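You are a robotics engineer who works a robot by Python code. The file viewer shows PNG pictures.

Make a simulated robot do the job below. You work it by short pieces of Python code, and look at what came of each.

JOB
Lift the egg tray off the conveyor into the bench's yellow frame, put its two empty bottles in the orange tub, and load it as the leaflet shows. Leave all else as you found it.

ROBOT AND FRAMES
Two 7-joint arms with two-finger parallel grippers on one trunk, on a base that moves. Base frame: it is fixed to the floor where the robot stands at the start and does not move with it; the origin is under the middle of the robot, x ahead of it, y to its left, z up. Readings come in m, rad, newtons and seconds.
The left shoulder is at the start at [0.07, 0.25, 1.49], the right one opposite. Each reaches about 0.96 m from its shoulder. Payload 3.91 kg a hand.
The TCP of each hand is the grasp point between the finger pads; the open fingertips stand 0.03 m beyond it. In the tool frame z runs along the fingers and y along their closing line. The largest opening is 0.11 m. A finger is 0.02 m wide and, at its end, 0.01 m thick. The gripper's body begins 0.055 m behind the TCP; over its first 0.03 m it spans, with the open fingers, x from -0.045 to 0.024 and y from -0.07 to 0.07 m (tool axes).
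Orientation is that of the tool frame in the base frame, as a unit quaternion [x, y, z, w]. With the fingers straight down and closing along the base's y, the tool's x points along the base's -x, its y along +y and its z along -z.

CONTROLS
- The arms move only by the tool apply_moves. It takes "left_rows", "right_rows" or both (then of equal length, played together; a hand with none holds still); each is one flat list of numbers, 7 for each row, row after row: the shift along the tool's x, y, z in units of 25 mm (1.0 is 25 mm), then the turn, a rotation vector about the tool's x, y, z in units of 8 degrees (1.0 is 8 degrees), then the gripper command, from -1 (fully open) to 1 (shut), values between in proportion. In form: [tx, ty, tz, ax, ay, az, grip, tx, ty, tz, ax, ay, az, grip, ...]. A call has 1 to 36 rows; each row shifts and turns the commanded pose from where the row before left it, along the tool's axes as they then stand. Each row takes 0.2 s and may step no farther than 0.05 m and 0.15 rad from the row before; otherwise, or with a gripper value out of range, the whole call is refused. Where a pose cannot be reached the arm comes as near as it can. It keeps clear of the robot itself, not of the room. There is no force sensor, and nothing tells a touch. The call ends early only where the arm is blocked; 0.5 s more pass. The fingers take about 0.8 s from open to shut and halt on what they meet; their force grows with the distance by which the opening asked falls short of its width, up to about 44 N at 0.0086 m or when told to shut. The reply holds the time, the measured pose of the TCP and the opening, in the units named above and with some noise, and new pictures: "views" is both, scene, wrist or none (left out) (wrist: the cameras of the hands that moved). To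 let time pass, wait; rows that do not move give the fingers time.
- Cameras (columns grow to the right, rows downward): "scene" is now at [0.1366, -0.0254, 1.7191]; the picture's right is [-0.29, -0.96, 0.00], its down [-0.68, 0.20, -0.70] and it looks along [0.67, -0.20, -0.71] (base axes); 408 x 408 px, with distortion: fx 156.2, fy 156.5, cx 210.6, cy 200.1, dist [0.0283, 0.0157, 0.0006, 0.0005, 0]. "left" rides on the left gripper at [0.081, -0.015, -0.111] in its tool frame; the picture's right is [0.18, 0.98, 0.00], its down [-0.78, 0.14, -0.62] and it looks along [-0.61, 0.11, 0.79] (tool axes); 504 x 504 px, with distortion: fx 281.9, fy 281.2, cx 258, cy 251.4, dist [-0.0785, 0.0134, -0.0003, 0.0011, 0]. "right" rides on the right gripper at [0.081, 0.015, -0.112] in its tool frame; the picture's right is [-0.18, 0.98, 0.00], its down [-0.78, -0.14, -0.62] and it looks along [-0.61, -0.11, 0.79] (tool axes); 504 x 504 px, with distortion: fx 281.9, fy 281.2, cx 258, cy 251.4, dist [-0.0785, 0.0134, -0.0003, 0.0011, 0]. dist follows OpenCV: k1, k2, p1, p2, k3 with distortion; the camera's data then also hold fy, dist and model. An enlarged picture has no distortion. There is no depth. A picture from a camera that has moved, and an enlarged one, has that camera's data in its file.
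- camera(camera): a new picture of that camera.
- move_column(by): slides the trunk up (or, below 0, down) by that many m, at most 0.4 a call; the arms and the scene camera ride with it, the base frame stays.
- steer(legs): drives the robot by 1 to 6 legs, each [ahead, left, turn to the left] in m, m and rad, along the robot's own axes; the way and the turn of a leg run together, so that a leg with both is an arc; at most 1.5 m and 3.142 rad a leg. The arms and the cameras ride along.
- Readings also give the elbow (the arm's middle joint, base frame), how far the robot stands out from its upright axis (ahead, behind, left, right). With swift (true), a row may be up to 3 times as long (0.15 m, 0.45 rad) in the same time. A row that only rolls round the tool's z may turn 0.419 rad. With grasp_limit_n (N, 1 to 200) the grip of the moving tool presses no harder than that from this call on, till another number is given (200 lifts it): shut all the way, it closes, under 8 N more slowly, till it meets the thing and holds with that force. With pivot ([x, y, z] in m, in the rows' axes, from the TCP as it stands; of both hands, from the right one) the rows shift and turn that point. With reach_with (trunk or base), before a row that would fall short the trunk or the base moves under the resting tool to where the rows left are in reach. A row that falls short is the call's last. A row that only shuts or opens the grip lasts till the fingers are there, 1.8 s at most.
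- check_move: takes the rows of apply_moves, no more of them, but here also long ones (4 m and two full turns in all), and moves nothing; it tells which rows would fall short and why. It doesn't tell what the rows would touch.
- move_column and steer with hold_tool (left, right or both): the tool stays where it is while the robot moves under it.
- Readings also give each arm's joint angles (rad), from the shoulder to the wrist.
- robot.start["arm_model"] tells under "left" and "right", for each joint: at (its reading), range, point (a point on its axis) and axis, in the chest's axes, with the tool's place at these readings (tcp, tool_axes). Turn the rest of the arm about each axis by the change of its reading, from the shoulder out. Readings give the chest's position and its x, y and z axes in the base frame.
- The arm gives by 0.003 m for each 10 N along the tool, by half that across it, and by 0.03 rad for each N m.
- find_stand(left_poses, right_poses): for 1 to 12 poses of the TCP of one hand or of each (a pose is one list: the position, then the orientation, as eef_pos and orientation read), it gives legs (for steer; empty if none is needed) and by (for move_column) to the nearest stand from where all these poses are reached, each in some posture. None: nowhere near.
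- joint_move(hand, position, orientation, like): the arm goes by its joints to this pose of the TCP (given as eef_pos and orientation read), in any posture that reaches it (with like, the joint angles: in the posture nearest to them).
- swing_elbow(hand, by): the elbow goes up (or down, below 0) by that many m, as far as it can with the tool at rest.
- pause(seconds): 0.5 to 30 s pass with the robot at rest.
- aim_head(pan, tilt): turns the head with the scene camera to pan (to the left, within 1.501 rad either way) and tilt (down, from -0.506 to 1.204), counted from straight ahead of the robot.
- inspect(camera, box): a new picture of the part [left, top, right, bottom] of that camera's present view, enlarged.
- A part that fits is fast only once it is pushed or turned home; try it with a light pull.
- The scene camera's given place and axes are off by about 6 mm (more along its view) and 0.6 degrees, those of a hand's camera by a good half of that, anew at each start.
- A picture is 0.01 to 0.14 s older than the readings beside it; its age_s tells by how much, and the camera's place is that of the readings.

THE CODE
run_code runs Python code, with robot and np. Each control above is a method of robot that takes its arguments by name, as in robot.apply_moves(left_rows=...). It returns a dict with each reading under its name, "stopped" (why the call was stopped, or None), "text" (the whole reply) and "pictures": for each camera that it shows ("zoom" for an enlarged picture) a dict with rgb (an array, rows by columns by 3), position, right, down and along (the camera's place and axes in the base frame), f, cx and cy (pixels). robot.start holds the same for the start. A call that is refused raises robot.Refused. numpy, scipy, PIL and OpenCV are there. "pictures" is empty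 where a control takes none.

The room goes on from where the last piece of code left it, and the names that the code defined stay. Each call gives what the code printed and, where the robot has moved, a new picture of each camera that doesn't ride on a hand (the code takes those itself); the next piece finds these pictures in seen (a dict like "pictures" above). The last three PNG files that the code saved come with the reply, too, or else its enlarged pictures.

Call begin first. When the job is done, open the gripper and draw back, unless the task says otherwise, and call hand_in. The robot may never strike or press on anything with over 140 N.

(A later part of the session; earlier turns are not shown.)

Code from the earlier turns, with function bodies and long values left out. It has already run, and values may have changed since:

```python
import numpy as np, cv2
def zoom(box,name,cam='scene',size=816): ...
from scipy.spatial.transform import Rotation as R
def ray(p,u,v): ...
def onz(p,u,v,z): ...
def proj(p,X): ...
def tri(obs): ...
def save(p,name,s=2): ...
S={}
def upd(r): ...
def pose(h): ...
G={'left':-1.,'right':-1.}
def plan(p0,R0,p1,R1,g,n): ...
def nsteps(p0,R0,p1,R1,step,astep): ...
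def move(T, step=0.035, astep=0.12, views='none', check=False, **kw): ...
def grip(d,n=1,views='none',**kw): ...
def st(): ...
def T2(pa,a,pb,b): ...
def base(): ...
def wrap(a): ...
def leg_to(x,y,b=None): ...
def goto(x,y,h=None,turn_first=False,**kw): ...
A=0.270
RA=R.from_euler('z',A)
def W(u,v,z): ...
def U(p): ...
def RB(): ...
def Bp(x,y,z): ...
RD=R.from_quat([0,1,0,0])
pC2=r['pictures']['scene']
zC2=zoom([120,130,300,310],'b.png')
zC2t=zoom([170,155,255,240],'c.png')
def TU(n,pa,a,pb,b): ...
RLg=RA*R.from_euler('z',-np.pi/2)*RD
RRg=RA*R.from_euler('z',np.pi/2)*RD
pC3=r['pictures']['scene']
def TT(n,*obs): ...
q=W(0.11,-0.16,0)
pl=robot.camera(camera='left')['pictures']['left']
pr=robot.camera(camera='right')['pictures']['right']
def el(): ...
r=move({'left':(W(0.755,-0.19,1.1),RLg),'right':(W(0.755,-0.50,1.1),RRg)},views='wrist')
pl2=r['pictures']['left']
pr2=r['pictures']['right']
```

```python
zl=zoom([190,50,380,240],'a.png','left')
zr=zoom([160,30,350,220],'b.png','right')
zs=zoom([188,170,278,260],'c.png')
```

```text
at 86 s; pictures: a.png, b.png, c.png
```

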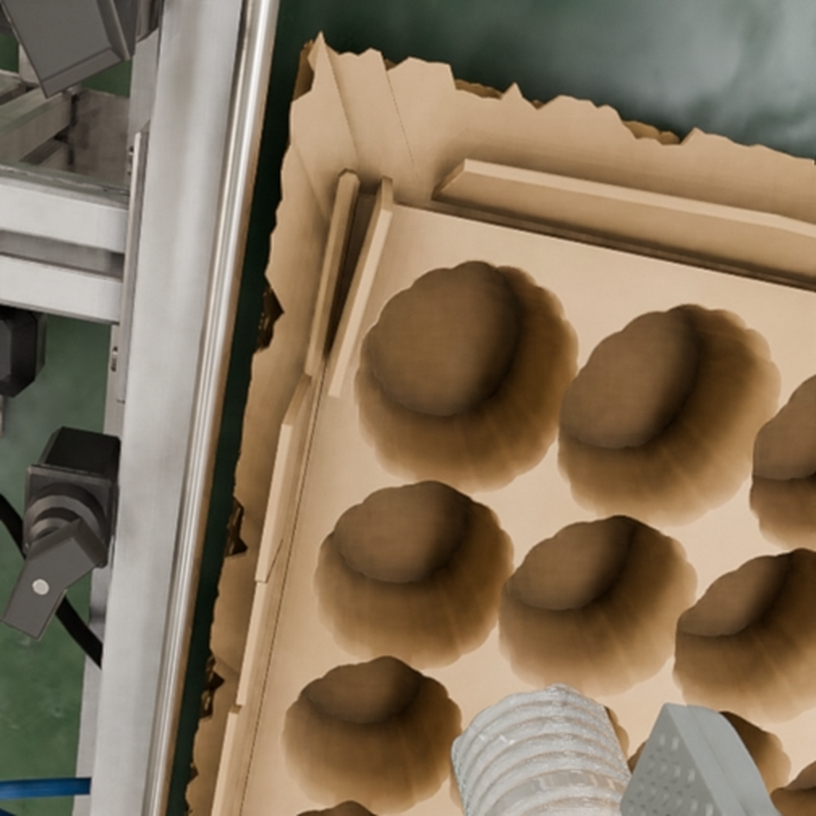

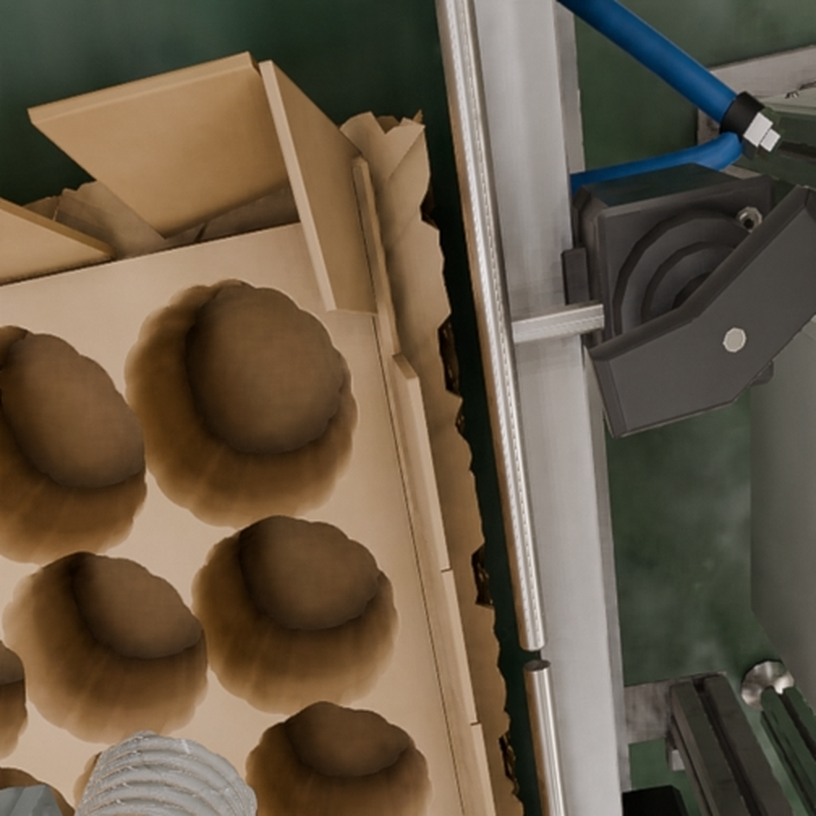

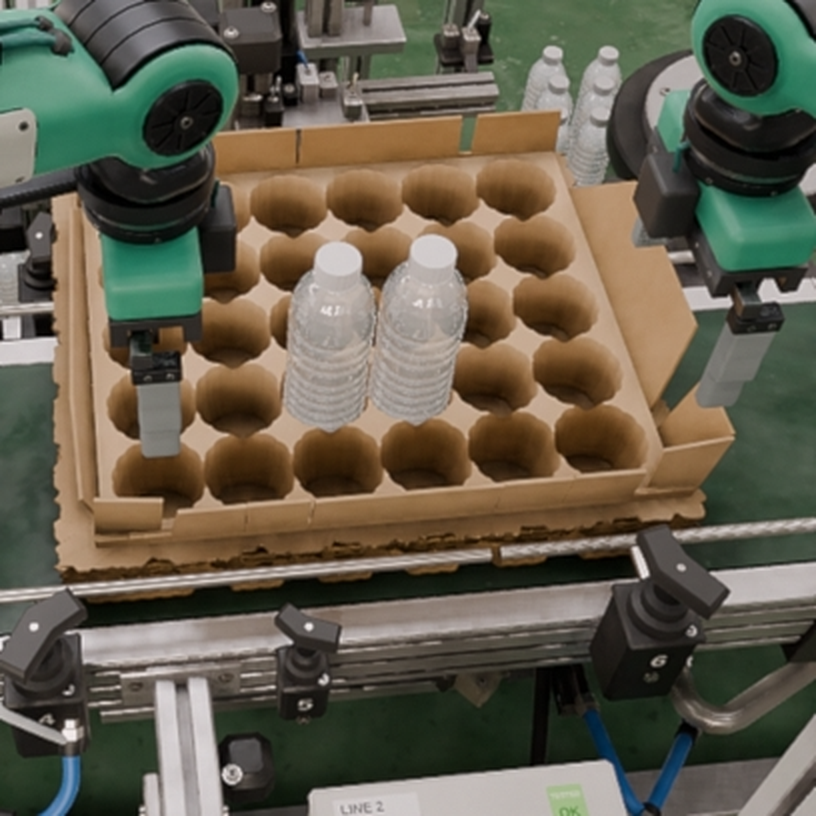

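```python
s_l=816/zl['rgb'].shape[0]; s_s=816/zs['rgb'].shape[0]; print(s_l,s_s)
TT('wall TL',(zl,288,424,s_l),(zs,178,510,2),(zC2t,217,443,2))
TT('wall TR',(zr,410,378,s_l),(zs,648,468,2),(zC2t,620,441,2))
TT('wall seam L',(zl,262,581,s_l),(zs,247,504,2))
TT('wall seam R',(zr,446,571,s_l),(zs,572,477,2))
TT('wall seam R2',(zr,475,724,s_l),(zs,501,484,2))
TT('tab TR',(zl,334,396,s_l),(zs,161,498,2))
TT('tab TL',(zl,388,180,s_l),(zs,94,497,2))
TT('rail gap',(zr,536,656,s_l),(zs,496,552,2),(zC2t,490,510,2))
TT('cell 1,1 (deck)',(pl2,481,212,1.6),(zs,159,474,2))
TT('cell 1,6 (deck)',(pr2,342,191,1.6),(zs,600,439,2))
TT('cell 1,2 (deck)',(pl2,461,287,1.6),(zs,248,467,2))
TT('cell 1,5 (deck)',(pr2,362,271,1.6),(zs,513,446,2))
TT('cell 1,3 (deck)',(pl2,444,351,1.6),(pr2,393,396,1.6),(zs,338,460,2))
TT('cell 1,4 (deck)',(pl2,430,404,1.6),(pr2,379,339,1.6),(zs,426,453,2))
TT('cell 5,6 (deck)',(pr2,50,258,1.6),(zs,515,189,2))
TT('flange NL',(zl,320,35,s_l),(zs,57,567,2))
TT('flange NR',(zr,421,112,s_l),(zs,706,497,2))
TT('tab R top',(zr,30,112,s_l),(zs,700,372,2))
TT('tab R top2',(zr,250,55,s_l),(zs,734,433,2))
for h in ('left','right'): print(h,U(pose(h)[0]),(RA.inv()*pose(h)[1]).as_matrix())
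```

```text
1.619047619047619 2.0
wall TL [ 0.7554 -0.2026  0.901 ] [0.0015, 0.0013, 0.0012]
wall TR [ 0.7539 -0.5218  0.9035] [0.0004, 0.001, 0.0011]
wall seam L [ 0.7565 -0.2498  0.8976] [0.0007, 0.0007]
wall seam R [ 0.7536 -0.471   0.8998] [0.0002, 0.0002]
wall seam R2 [ 0.7531 -0.4223  0.8988] [0.0007, 0.0007]
tab TR [ 0.7665 -0.1936  0.8989] [0.0017, 0.0017]
tab TL [ 0.7705 -0.146   0.8987] [0.0015, 0.0015]
rail gap [ 0.73   -0.4196  0.8501] [0.0003, 0.0008, 0.0007]
cell 1,1 (deck) [ 0.8075 -0.1923  0.863 ] [0.001, 0.001]
cell 1,6 (deck) [ 0.8064 -0.515   0.8602] [0.0016, 0.0016]
cell 1,2 (deck) [ 0.8082 -0.2556  0.86  ] [0.0018, 0.0018]
cell 1,5 (deck) [ 0.8074 -0.4514  0.8584] [0.0021, 0.0021]
cell 1,3 (deck) [ 0.8082 -0.3213  0.8568] [0.0019, 0.0014, 0.0027]
cell 1,4 (deck) [ 0.8082 -0.3858  0.8555] [0.002, 0.0018, 0.0031]
cell 5,6 (deck) [ 1.0639 -0.5149  0.857 ] [0.0016, 0.0016]
flange NL [ 0.7498 -0.1196  0.848 ] [0.0018, 0.0018]
flange NR [ 0.744  -0.5713  0.8717] [0.0027, 0.0027]
tab R top [ 0.83   -0.5878  0.8994] [0.0024, 0.0024]
tab R top2 [ 0.7763 -0.5906  0.9028] [0.0004, 0.0004]
left [ 0.7544 -0.1914  1.1005] [[ 0.0018  1.      0.    ]
 [ 1.     -0.0018  0.    ]
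 [ 0.      0.     -1.    ]]
right [ 0.7571 -0.5012  1.1009] [[ 0.001  -1.      0.0008]
 [-1.     -0.001  -0.0044]
 [ 0.0044 -0.0008 -1.    ]]
at 86 s; pictures: none, as the robot has not moved
```

```python
TT('knobR tip',(zr,590,350,s_l),(zs,637,533,2))
TT('knobR tip2',(zr,612,437,s_l),(zs,636,552,2))
def gopen(w): return float(np.clip(1-2*w/0.11,-1,1))
G['left']=G['right']=gopen(0.04)
r=move({'left':(W(0.745,-0.225,0.99),RLg),'right':(W(0.745,-0.49,0.99),RRg)},views='wrist')
el()
pl3=r['pictures']['left']; pr3=r['pictures']['right']
zl3=zoom([170,40,370,240],'a.png','left')
zr3=zoom([150,40,350,240],'b.png','right')
zs3=zoom([190,195,270,250],'c.png')
```

```text
knobR tip [ 0.7114 -0.5121  0.8844] [0.0058, 0.0058]
knobR tip2 [ 0.7015 -0.4984  0.89  ] [0.0038, 0.0038]
off right [ 0.0003 -0.0041 -0.0011] 0.004
elbows [0.5599 0.0783 1.308 ] [ 0.4261 -0.6446  1.307 ] tcp [ 0.7467 -0.2253  0.9926] [ 0.7442 -0.494   0.9889] chest 1.4921
at 88 s; pictures: scene, a.png, b.png, c.png
```

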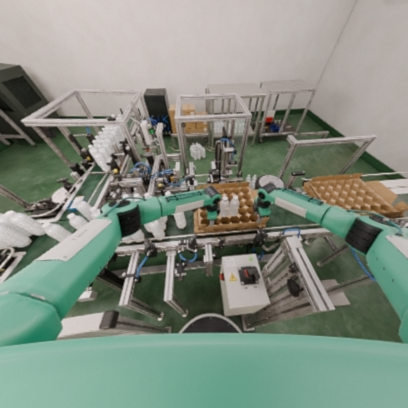

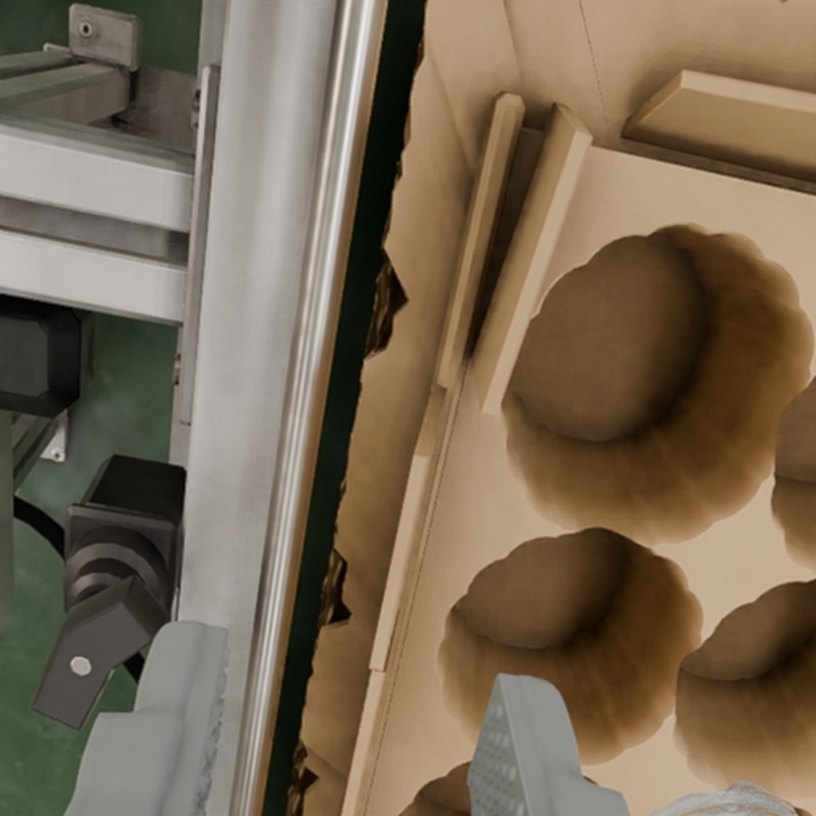

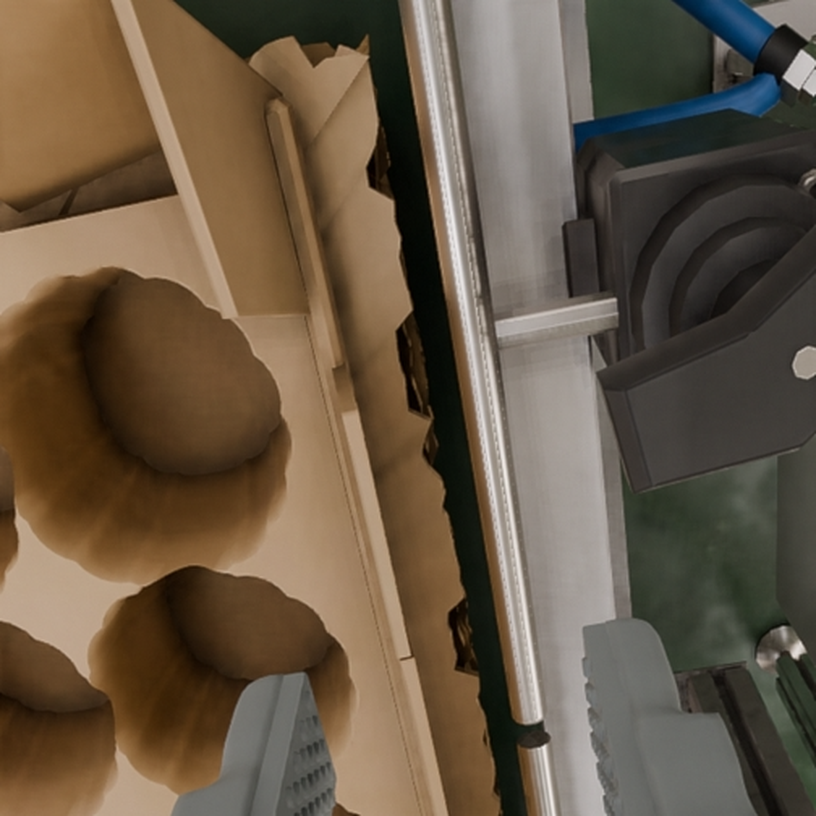

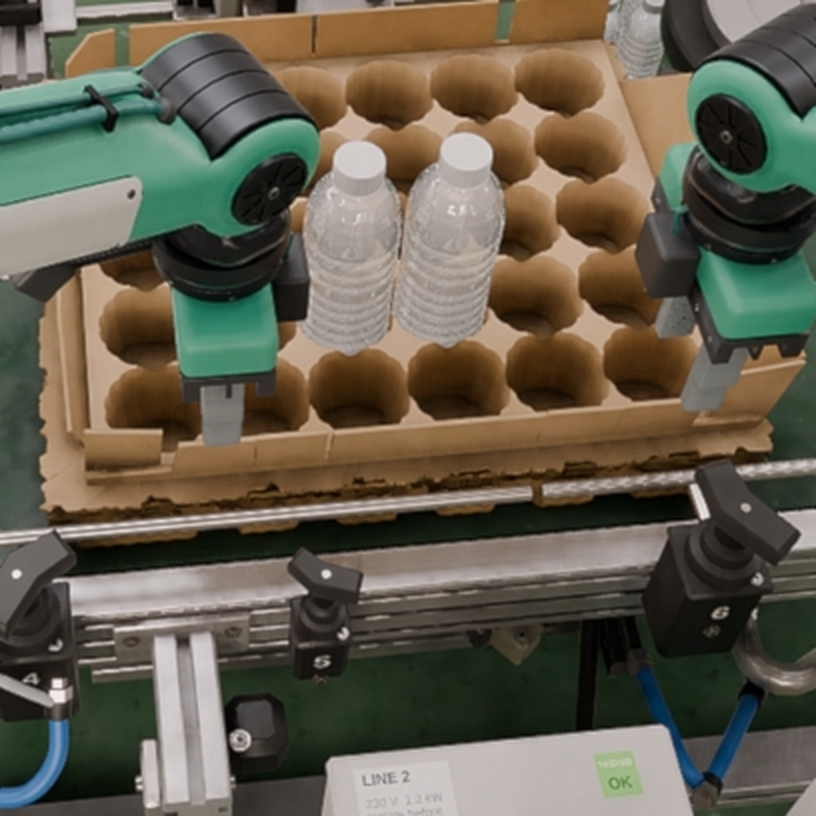

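```python
TT('wall TL',(zl3,421,455,s_l),(zs3,175,446,2),(zl,288,424,s_l))
TT('wall BL',(zl3,437,389,s_l),(zs3,173,471,2),(zl,307,378,s_l))
TT('strip TL',(zl3,508,100,s_l),(zs3,86,473,2),(zl,346,176,s_l))
for n,p,pts,z in [('L top',zl3,[(413,455),(430,455),(369,668),(386,670)],0.9),('L foot',zl3,[(440,470),(390,680)],0.862),('R top',zr3,[(342,412),(358,410),(399,658),(414,657)],0.9),('R foot',zr3,[(335,420),(388,660)],0.862)]:
    print(n,[U(onz(p,u/s_l,v/s_l,z)) for u,v in pts])
TT('knobR tip',(zr,590,350,s_l),(zr3,598,373,s_l),(zs3,697,468,2))
```

```text
wall TL [ 0.7556 -0.2032  0.8983] [0.0019, 0.0035, 0.0017]
wall BL [ 0.7608 -0.201   0.86  ] [0.0013, 0.0025, 0.0013]
strip TL [ 0.7621 -0.1485  0.8633] [0.0019, 0.0028, 0.0009]
L top [array([ 0.7545, -0.2049,  0.9   ]), array([ 0.7576, -0.2043,  0.9   ]), array([ 0.7544, -0.2496,  0.9   ]), array([ 0.7581, -0.2495,  0.9   ])]
L foot [array([ 0.7651, -0.2184,  0.862 ]), array([ 0.7643, -0.2717,  0.862 ])]
R top [array([ 0.7556, -0.5216,  0.9   ]), array([ 0.7527, -0.5215,  0.9   ]), array([ 0.7553, -0.4723,  0.9   ]), array([ 0.7522, -0.472 ,  0.9   ])]
R foot [array([ 0.7625, -0.5106,  0.862 ]), array([ 0.7631, -0.4533,  0.862 ])]
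knobR tip [ 0.7105 -0.5137  0.8846] [0.0041, 0.003, 0.0071]
at 88 s; pictures: none, as the robot has not moved
```

```python
r=upd(robot.swing_elbow(hand='right',by=0.09)); el()
tl=np.radians(9)
Rt=RA*R.from_euler('y',-tl)*RA.inv()
RLt=Rt*RLg; RRt=Rt*RRg
print(U(RLt.apply([0,0,1])))
G['left']=G['right']=gopen(0.028)
ax=RLt.apply([0,0,1])
PL=W(0.7562,-0.226,0.897); PR=W(0.7545,-0.48,0.897)
r=move({'left':(PL-0.045*ax,RLt),'right':(PR-0.045*ax,RRt)},step=0.02,views='wrist')
el()
zl4=zoom([170,120,370,320],'a.png','left')
zr4=zoom([150,120,350,320],'b.png','right')
zs4=zoom([190,150,408,368],'c.png')
```

```text
elbows [0.5612 0.0785 1.3059] [ 0.477  -0.6349  1.3997] tcp [ 0.7468 -0.2249  0.993 ] [ 0.7443 -0.4938  0.9893] chest 1.4902
[ 0.1564  0.     -0.9877]
elbows [0.5467 0.0689 1.288 ] [ 0.4737 -0.6223  1.3754] tcp [ 0.7476 -0.2257  0.9399] [ 0.7471 -0.4776  0.943 ] chest 1.4917
at 91 s; pictures: scene, a.png, b.png, c.png
```

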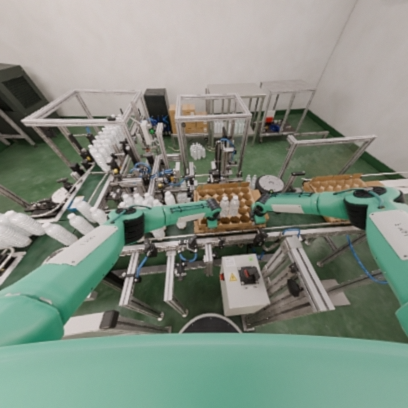

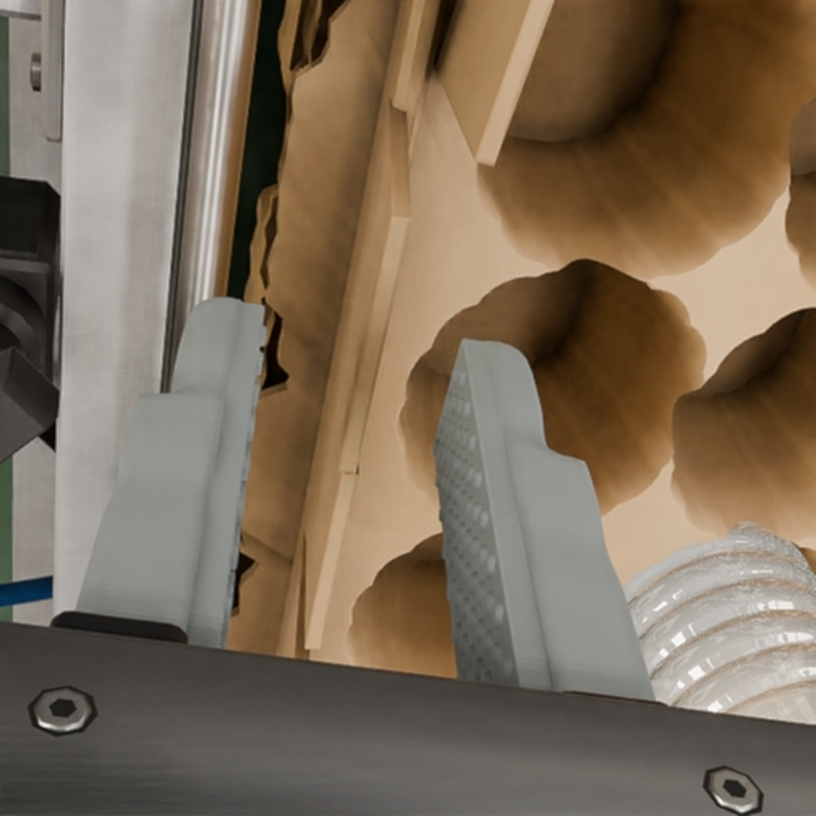

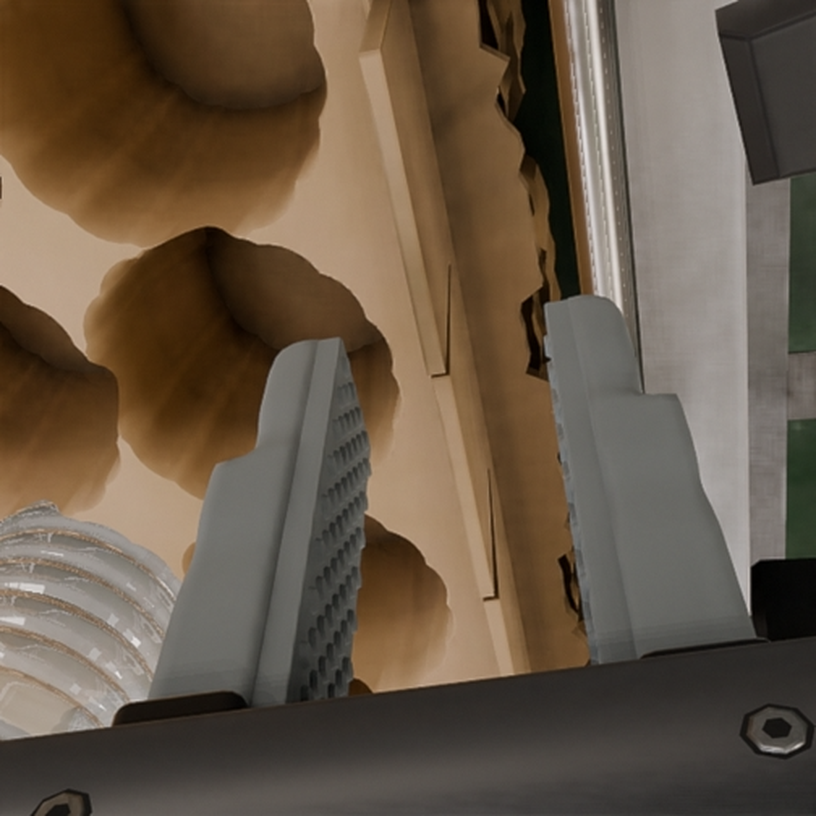

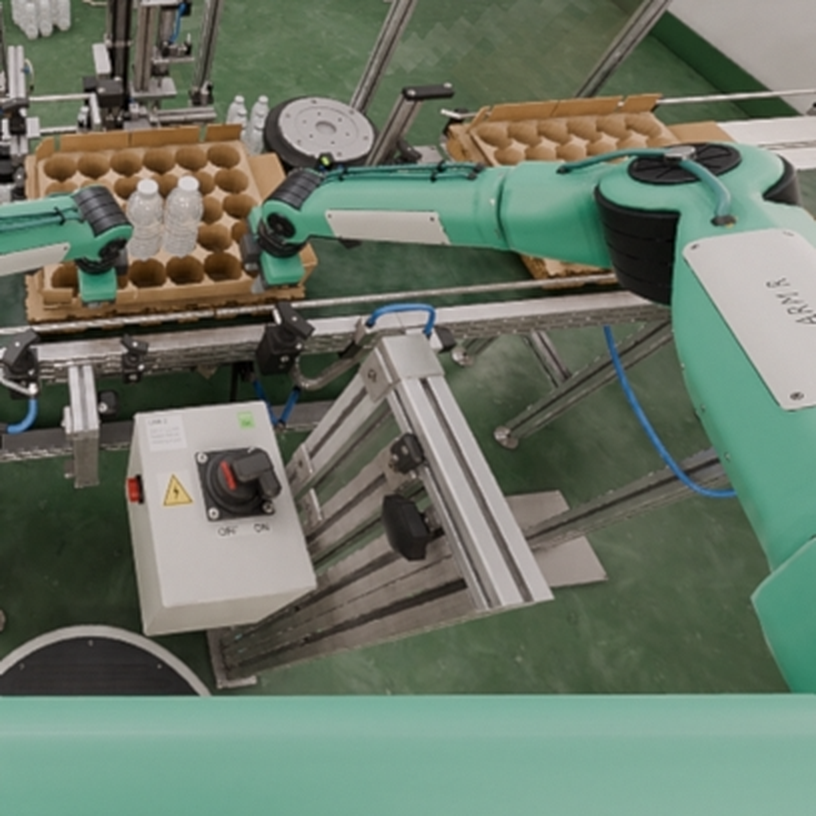

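```python
r=move({'left':(PL,RLt),'right':(PR,RRt)},step=0.01)
el()
r=grip({'left':1,'right':1},n=1,views='wrist')
r=grip({'left':1,'right':1},n=2,views='wrist')
el()
for h in ('left','right'): print((RA.inv()*pose(h)[1]).as_matrix())
zl5=zoom([170,120,370,320],'a.png','left')
zr5=zoom([150,120,350,320],'b.png','right')
zs5=zoom([188,170,278,260],'c.png')
```

```text
elbows [0.531  0.0426 1.266 ] [ 0.4763 -0.5998  1.3394] tcp [ 0.7561 -0.2258  0.8986] [ 0.7543 -0.4807  0.8956] chest 1.4917
{'left': 0.0028, 'right': 0.0033}
{'left': 0.0028, 'right': 0.0029}
elbows [0.531  0.0426 1.266 ] [ 0.4751 -0.6014  1.3393] tcp [ 0.756  -0.2257  0.8981] [ 0.7544 -0.4801  0.8958] chest 1.4918
[[ 0.0053  0.9876  0.1567]
 [ 1.     -0.0055  0.0011]
 [ 0.0019  0.1566 -0.9877]]
[[ 0.0019 -0.9881  0.1539]
 [-1.     -0.0016  0.002 ]
 [-0.0017 -0.1539 -0.9881]]
at 94 s; pictures: scene, a.png, b.png, c.png
```

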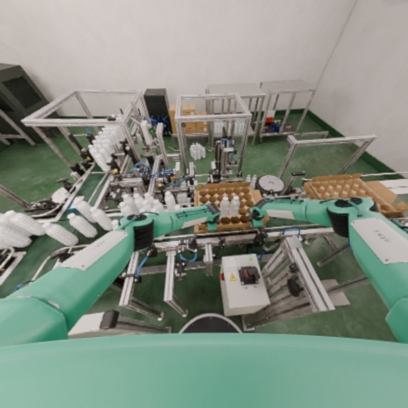

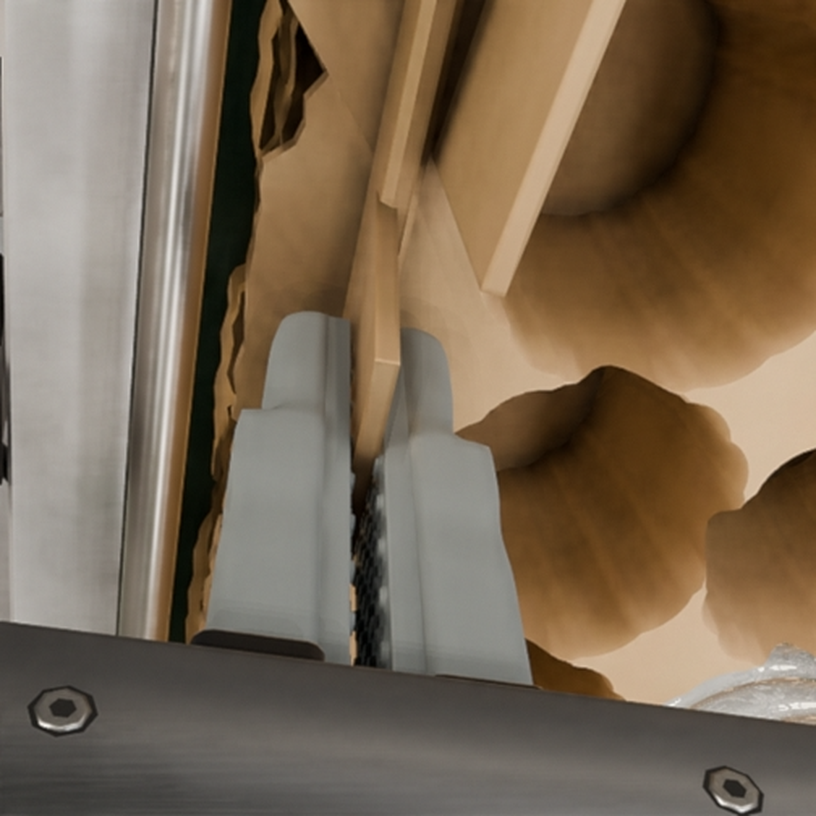

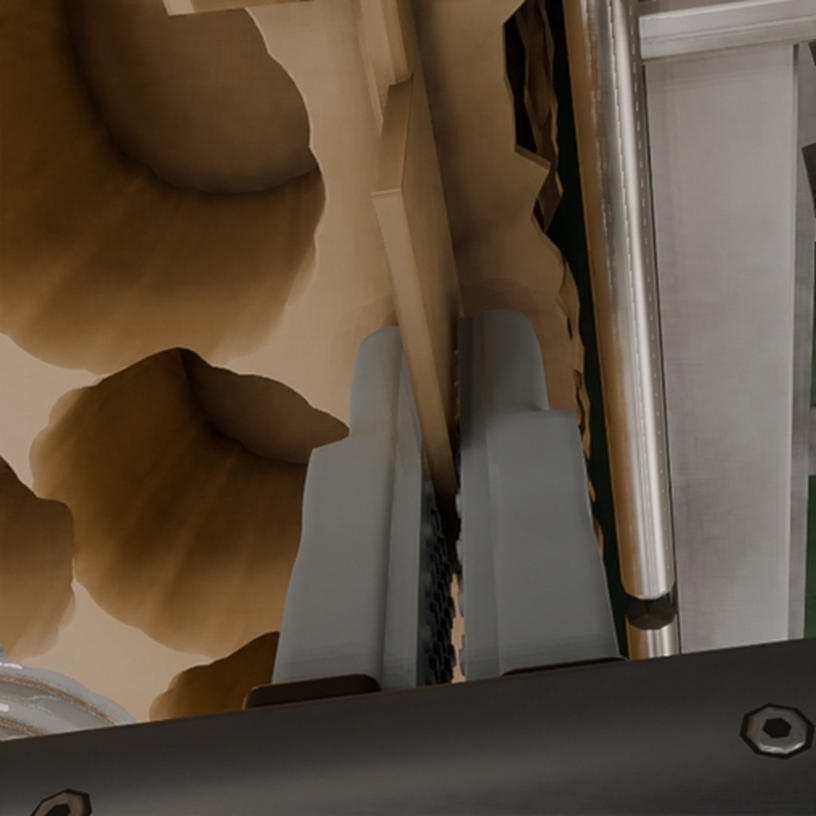

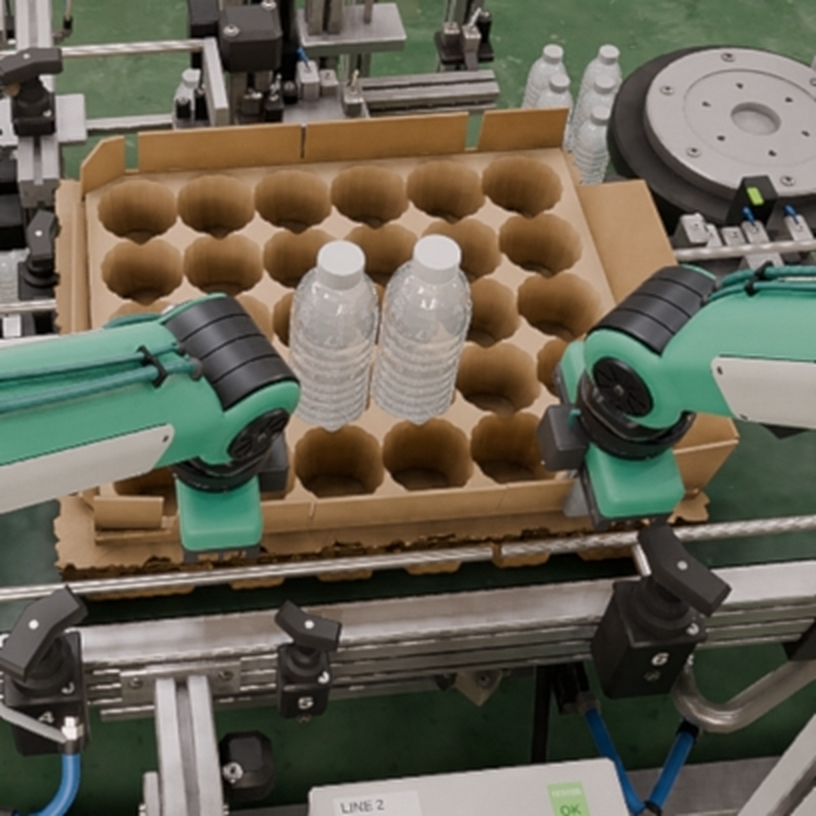

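```python
GR0={h:pose(h) for h in ('left','right')}
def shift(d,hands=('left','right'),step=0.02,ease=True,views='none',**kw):
    d=np.array(d,float);L=np.linalg.norm(d)
    n=max(2,int(np.ceil(L/step*(1.5 if ease else 1))))
    t=np.linspace(0,1,n+1); s=np.diff(3*t**2-2*t**3 if ease else t)
    rows={}
    for h in hands:
        dl=pose(h)[1].inv().apply(d)/0.025
        rows[h]=[float(x) for k in s for x in list(dl*k)+[0,0,0,G[h]]]
    for i in range(0,n,36):
        r=upd(robot.apply_moves(**{h+'_rows':v[i*7:(i+36)*7] for h,v in rows.items()},views=views,**kw))
        if r.get('stopped'): break
    return r
r=shift([0,0,0.03],step=0.008)
el(); print(S['left_opening'],S['right_opening'])
for h in ('left','right'): print(U(pose(h)[1].apply([0,0,1])))
zl6=zoom([170,120,370,320],'a.png','left')
zr6=zoom([150,120,350,320],'b.png','right')
zs6=zoom([188,170,278,260],'c.png')
```

```text
elbows [0.5413 0.0584 1.278 ] [ 0.4797 -0.6126  1.3594] tcp [ 0.7565 -0.2244  0.9279] [ 0.7542 -0.4802  0.9266] chest 1.4917
0.0028 0.0029
[ 0.1583  0.0026 -0.9874]
[ 0.1524  0.0008 -0.9883]
at 95 s; pictures: scene, a.png, b.png, c.png
```

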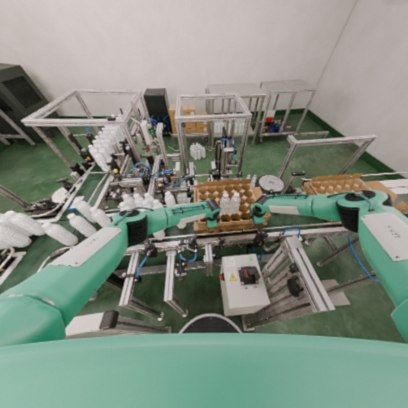

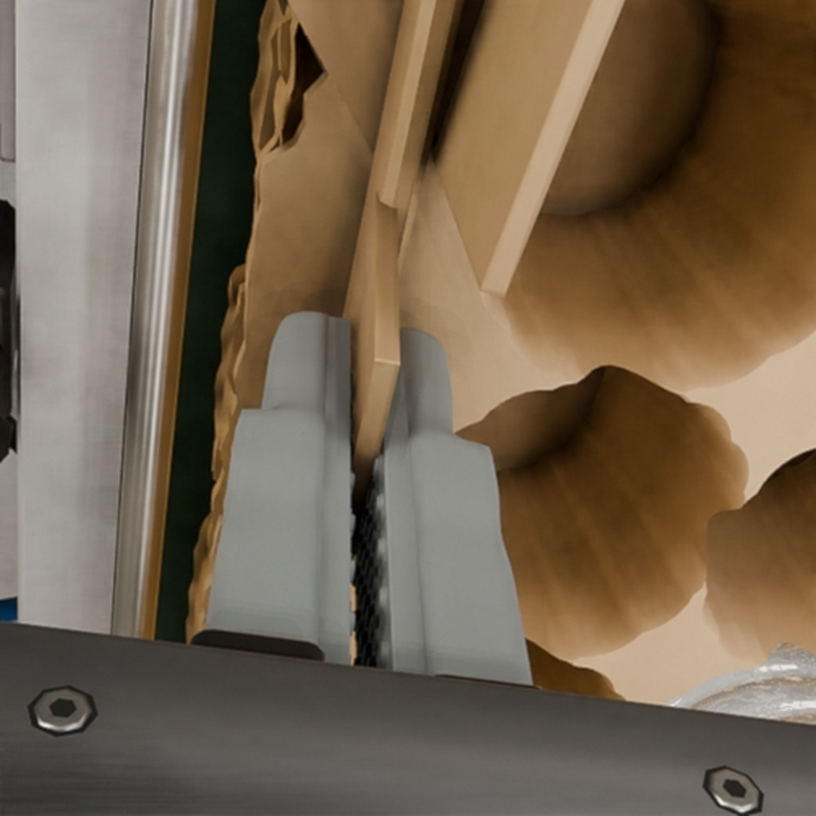

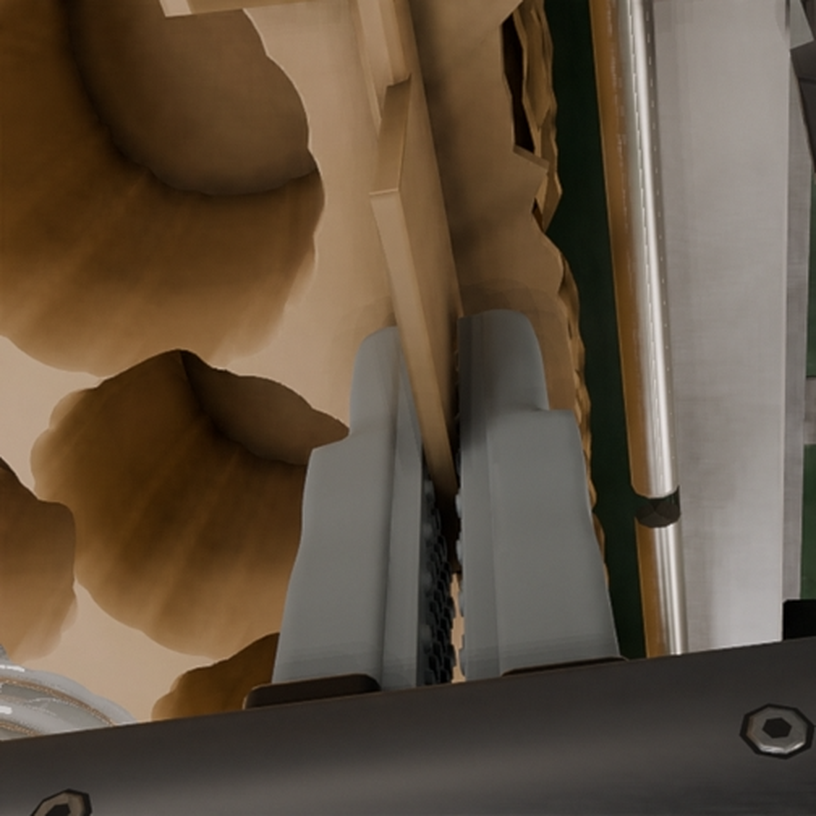

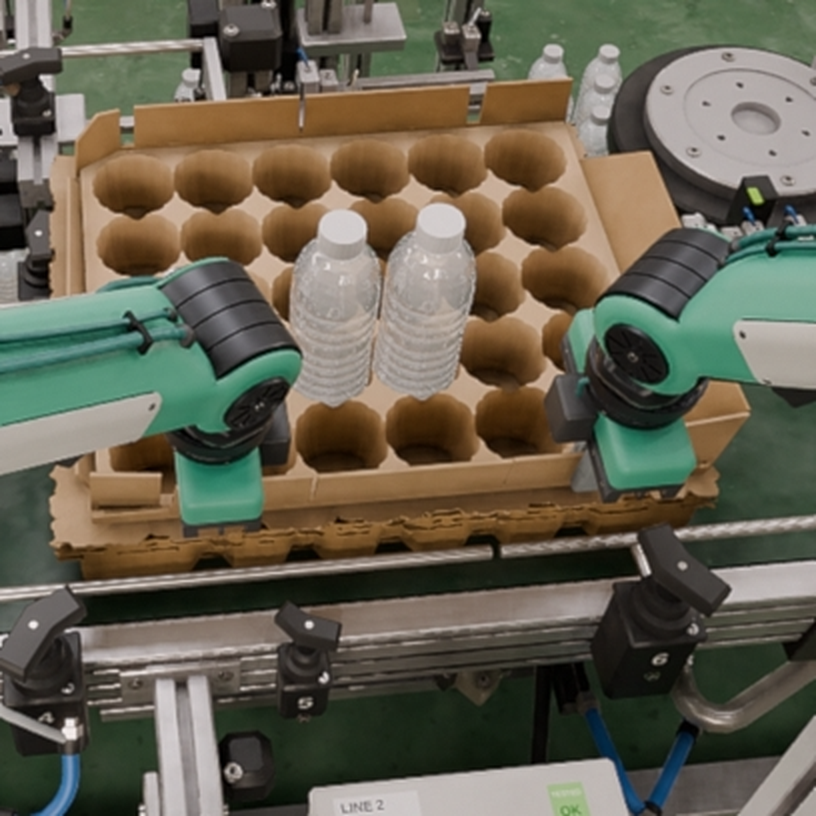

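```python
pL_,RL_=pose('left');pR_,RR_=pose('right')
d=W(-0.1,0,0.45)
print(move({'left':(pL_+d,None),'right':(pR_+d,None)},check=True))
r=shift([0,0,0.15],step=0.025); el()
r=shift(W(-0.1,0,0.30),step=0.03); el()
print(S['left_opening'],S['right_opening'],S['left_joint angles'],S['right_joint angles'])
zl6=zoom([170,120,370,320],'a.png','left')
zr6=zoom([150,120,350,320],'b.png','right')
```

```text
every row is in reach
elbows [0.5782 0.1099 1.3501] [ 0.4642 -0.6632  1.4615] tcp [ 0.7547 -0.224   1.0784] [ 0.7512 -0.4784  1.075 ] chest 1.4955
elbows [0.601  0.1396 1.5   ] [ 0.3543 -0.7404  1.5991] tcp [ 0.6534 -0.2235  1.3786] [ 0.649  -0.4788  1.3761] chest 1.4929
0.0028 0.0029 [1.576, 0.288, -1.382, 1.772, 1.447, -1.759, -0.024] [2.026, 0.922, -1.95, 1.944, 1.691, -1.37, -0.691]
at 101 s; pictures: scene, a.png, b.png
```

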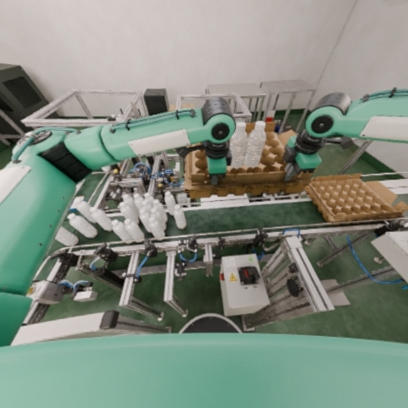

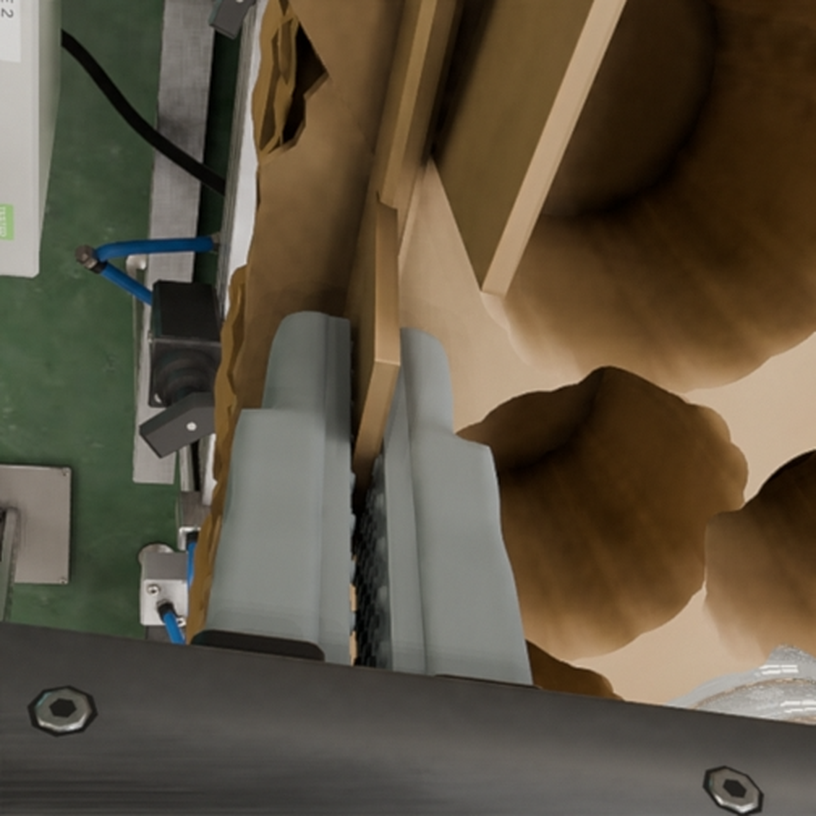

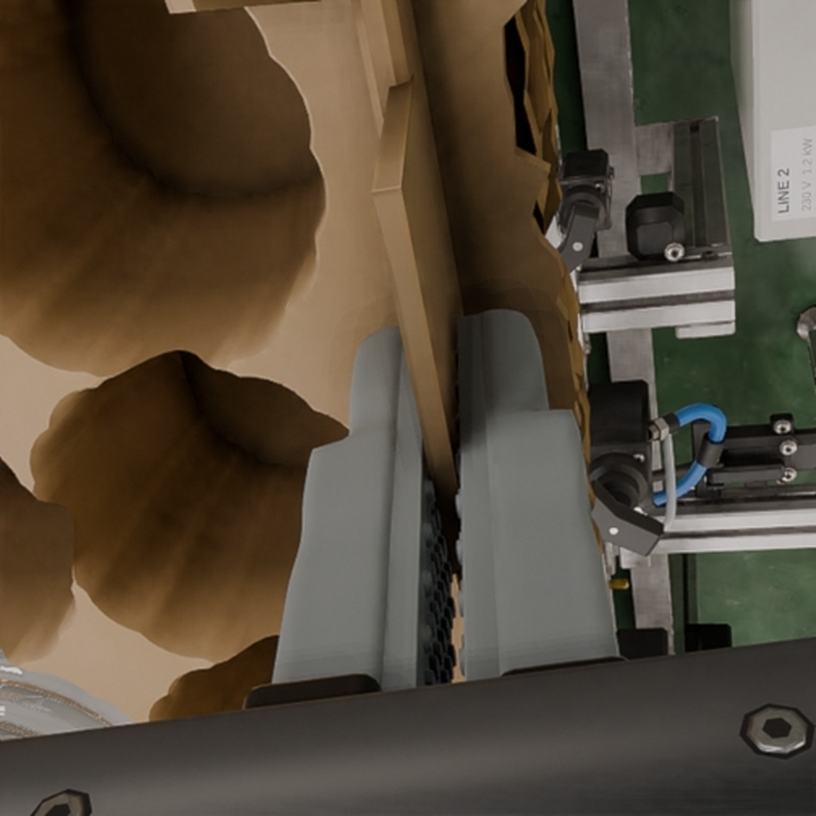

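```python
q=W(-0.35,-0.16,0); r=goto(q[0],q[1])
print(S['left_opening'],S['right_opening'])
save(r['pictures']['scene'],'a.png')
q=W(-0.40,0.55,0); r=goto(q[0],q[1])
r=upd(robot.aim_head(pan=1.2,tilt=0.5)); save(r['pictures']['scene'],'b.png')
el()
```

```text
base [-0.2894 -0.2489  0.171 ]
0.0028 0.0029
base [-0.5323  0.4344  0.169 ]
elbows [0.0928 0.8561 1.5008] [-0.1468 -0.0248  1.6004] tcp [0.1447 0.4898 1.3797] [0.1424 0.2357 1.3769] chest 1.4943
at 110 s; pictures: scene, a.png, b.png
```

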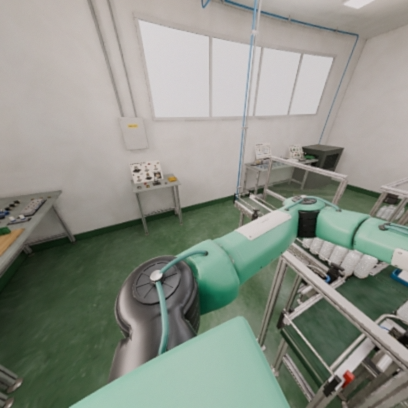

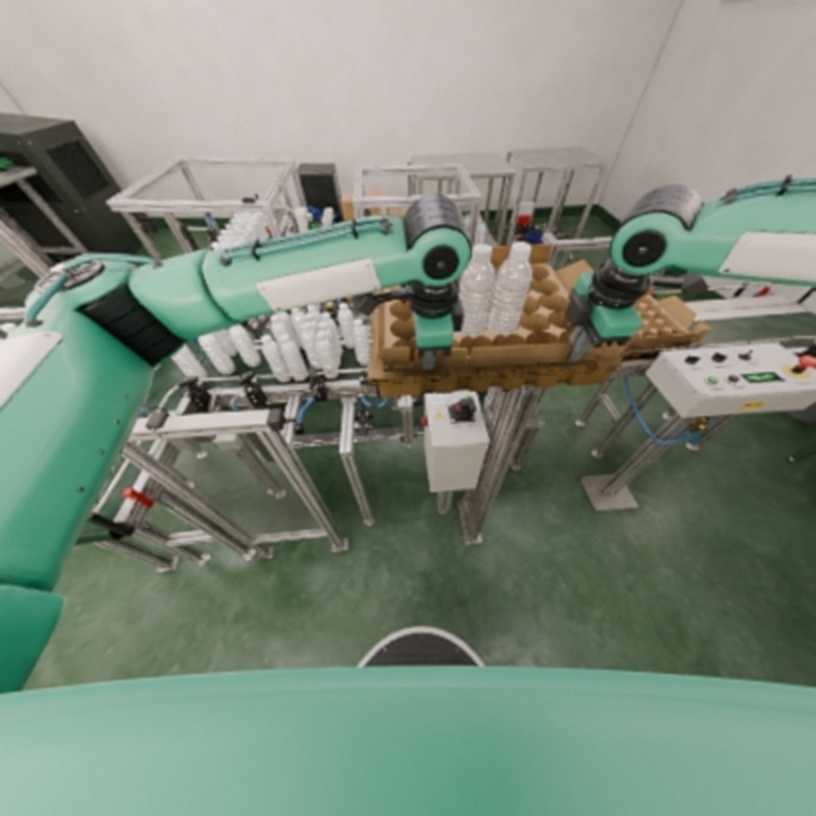

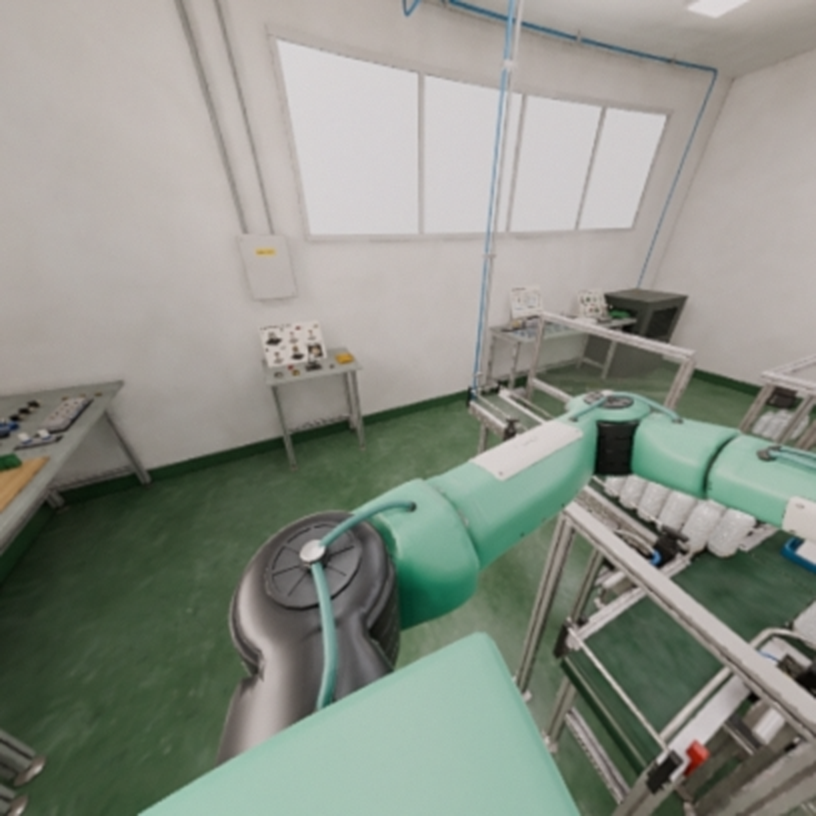

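```python
r=upd(robot.steer(legs=[[0,0,1.57]])); print(S['left_opening'],S['right_opening'])
save(r['pictures']['scene'],'a.png')
r=upd(robot.steer(legs=[[0,0,float(wrap(np.pi+A-0.098-base()[2]))]])); print(S['left_opening'],S['right_opening'])
r=upd(robot.aim_head(pan=0,tilt=0.85)); save(r['pictures']['scene'],'b.png')
el(); print(U([*base()[:2],0]),base())
zl6=zoom([170,120,370,320],'c.png','left')
```

```text
0.0028 0.0029
0.0028 0.0029
elbows [-0.877   0.2469  1.4967] [-0.6625  1.1344  1.5997] tcp [-0.938   0.6076  1.3784] [-0.9459  0.864   1.3763] chest 1.4945
[-0.3968  0.5571  0.    ] [-0.531   0.4311 -2.938 ]
at 120 s; pictures: scene, a.png, b.png, c.png
```

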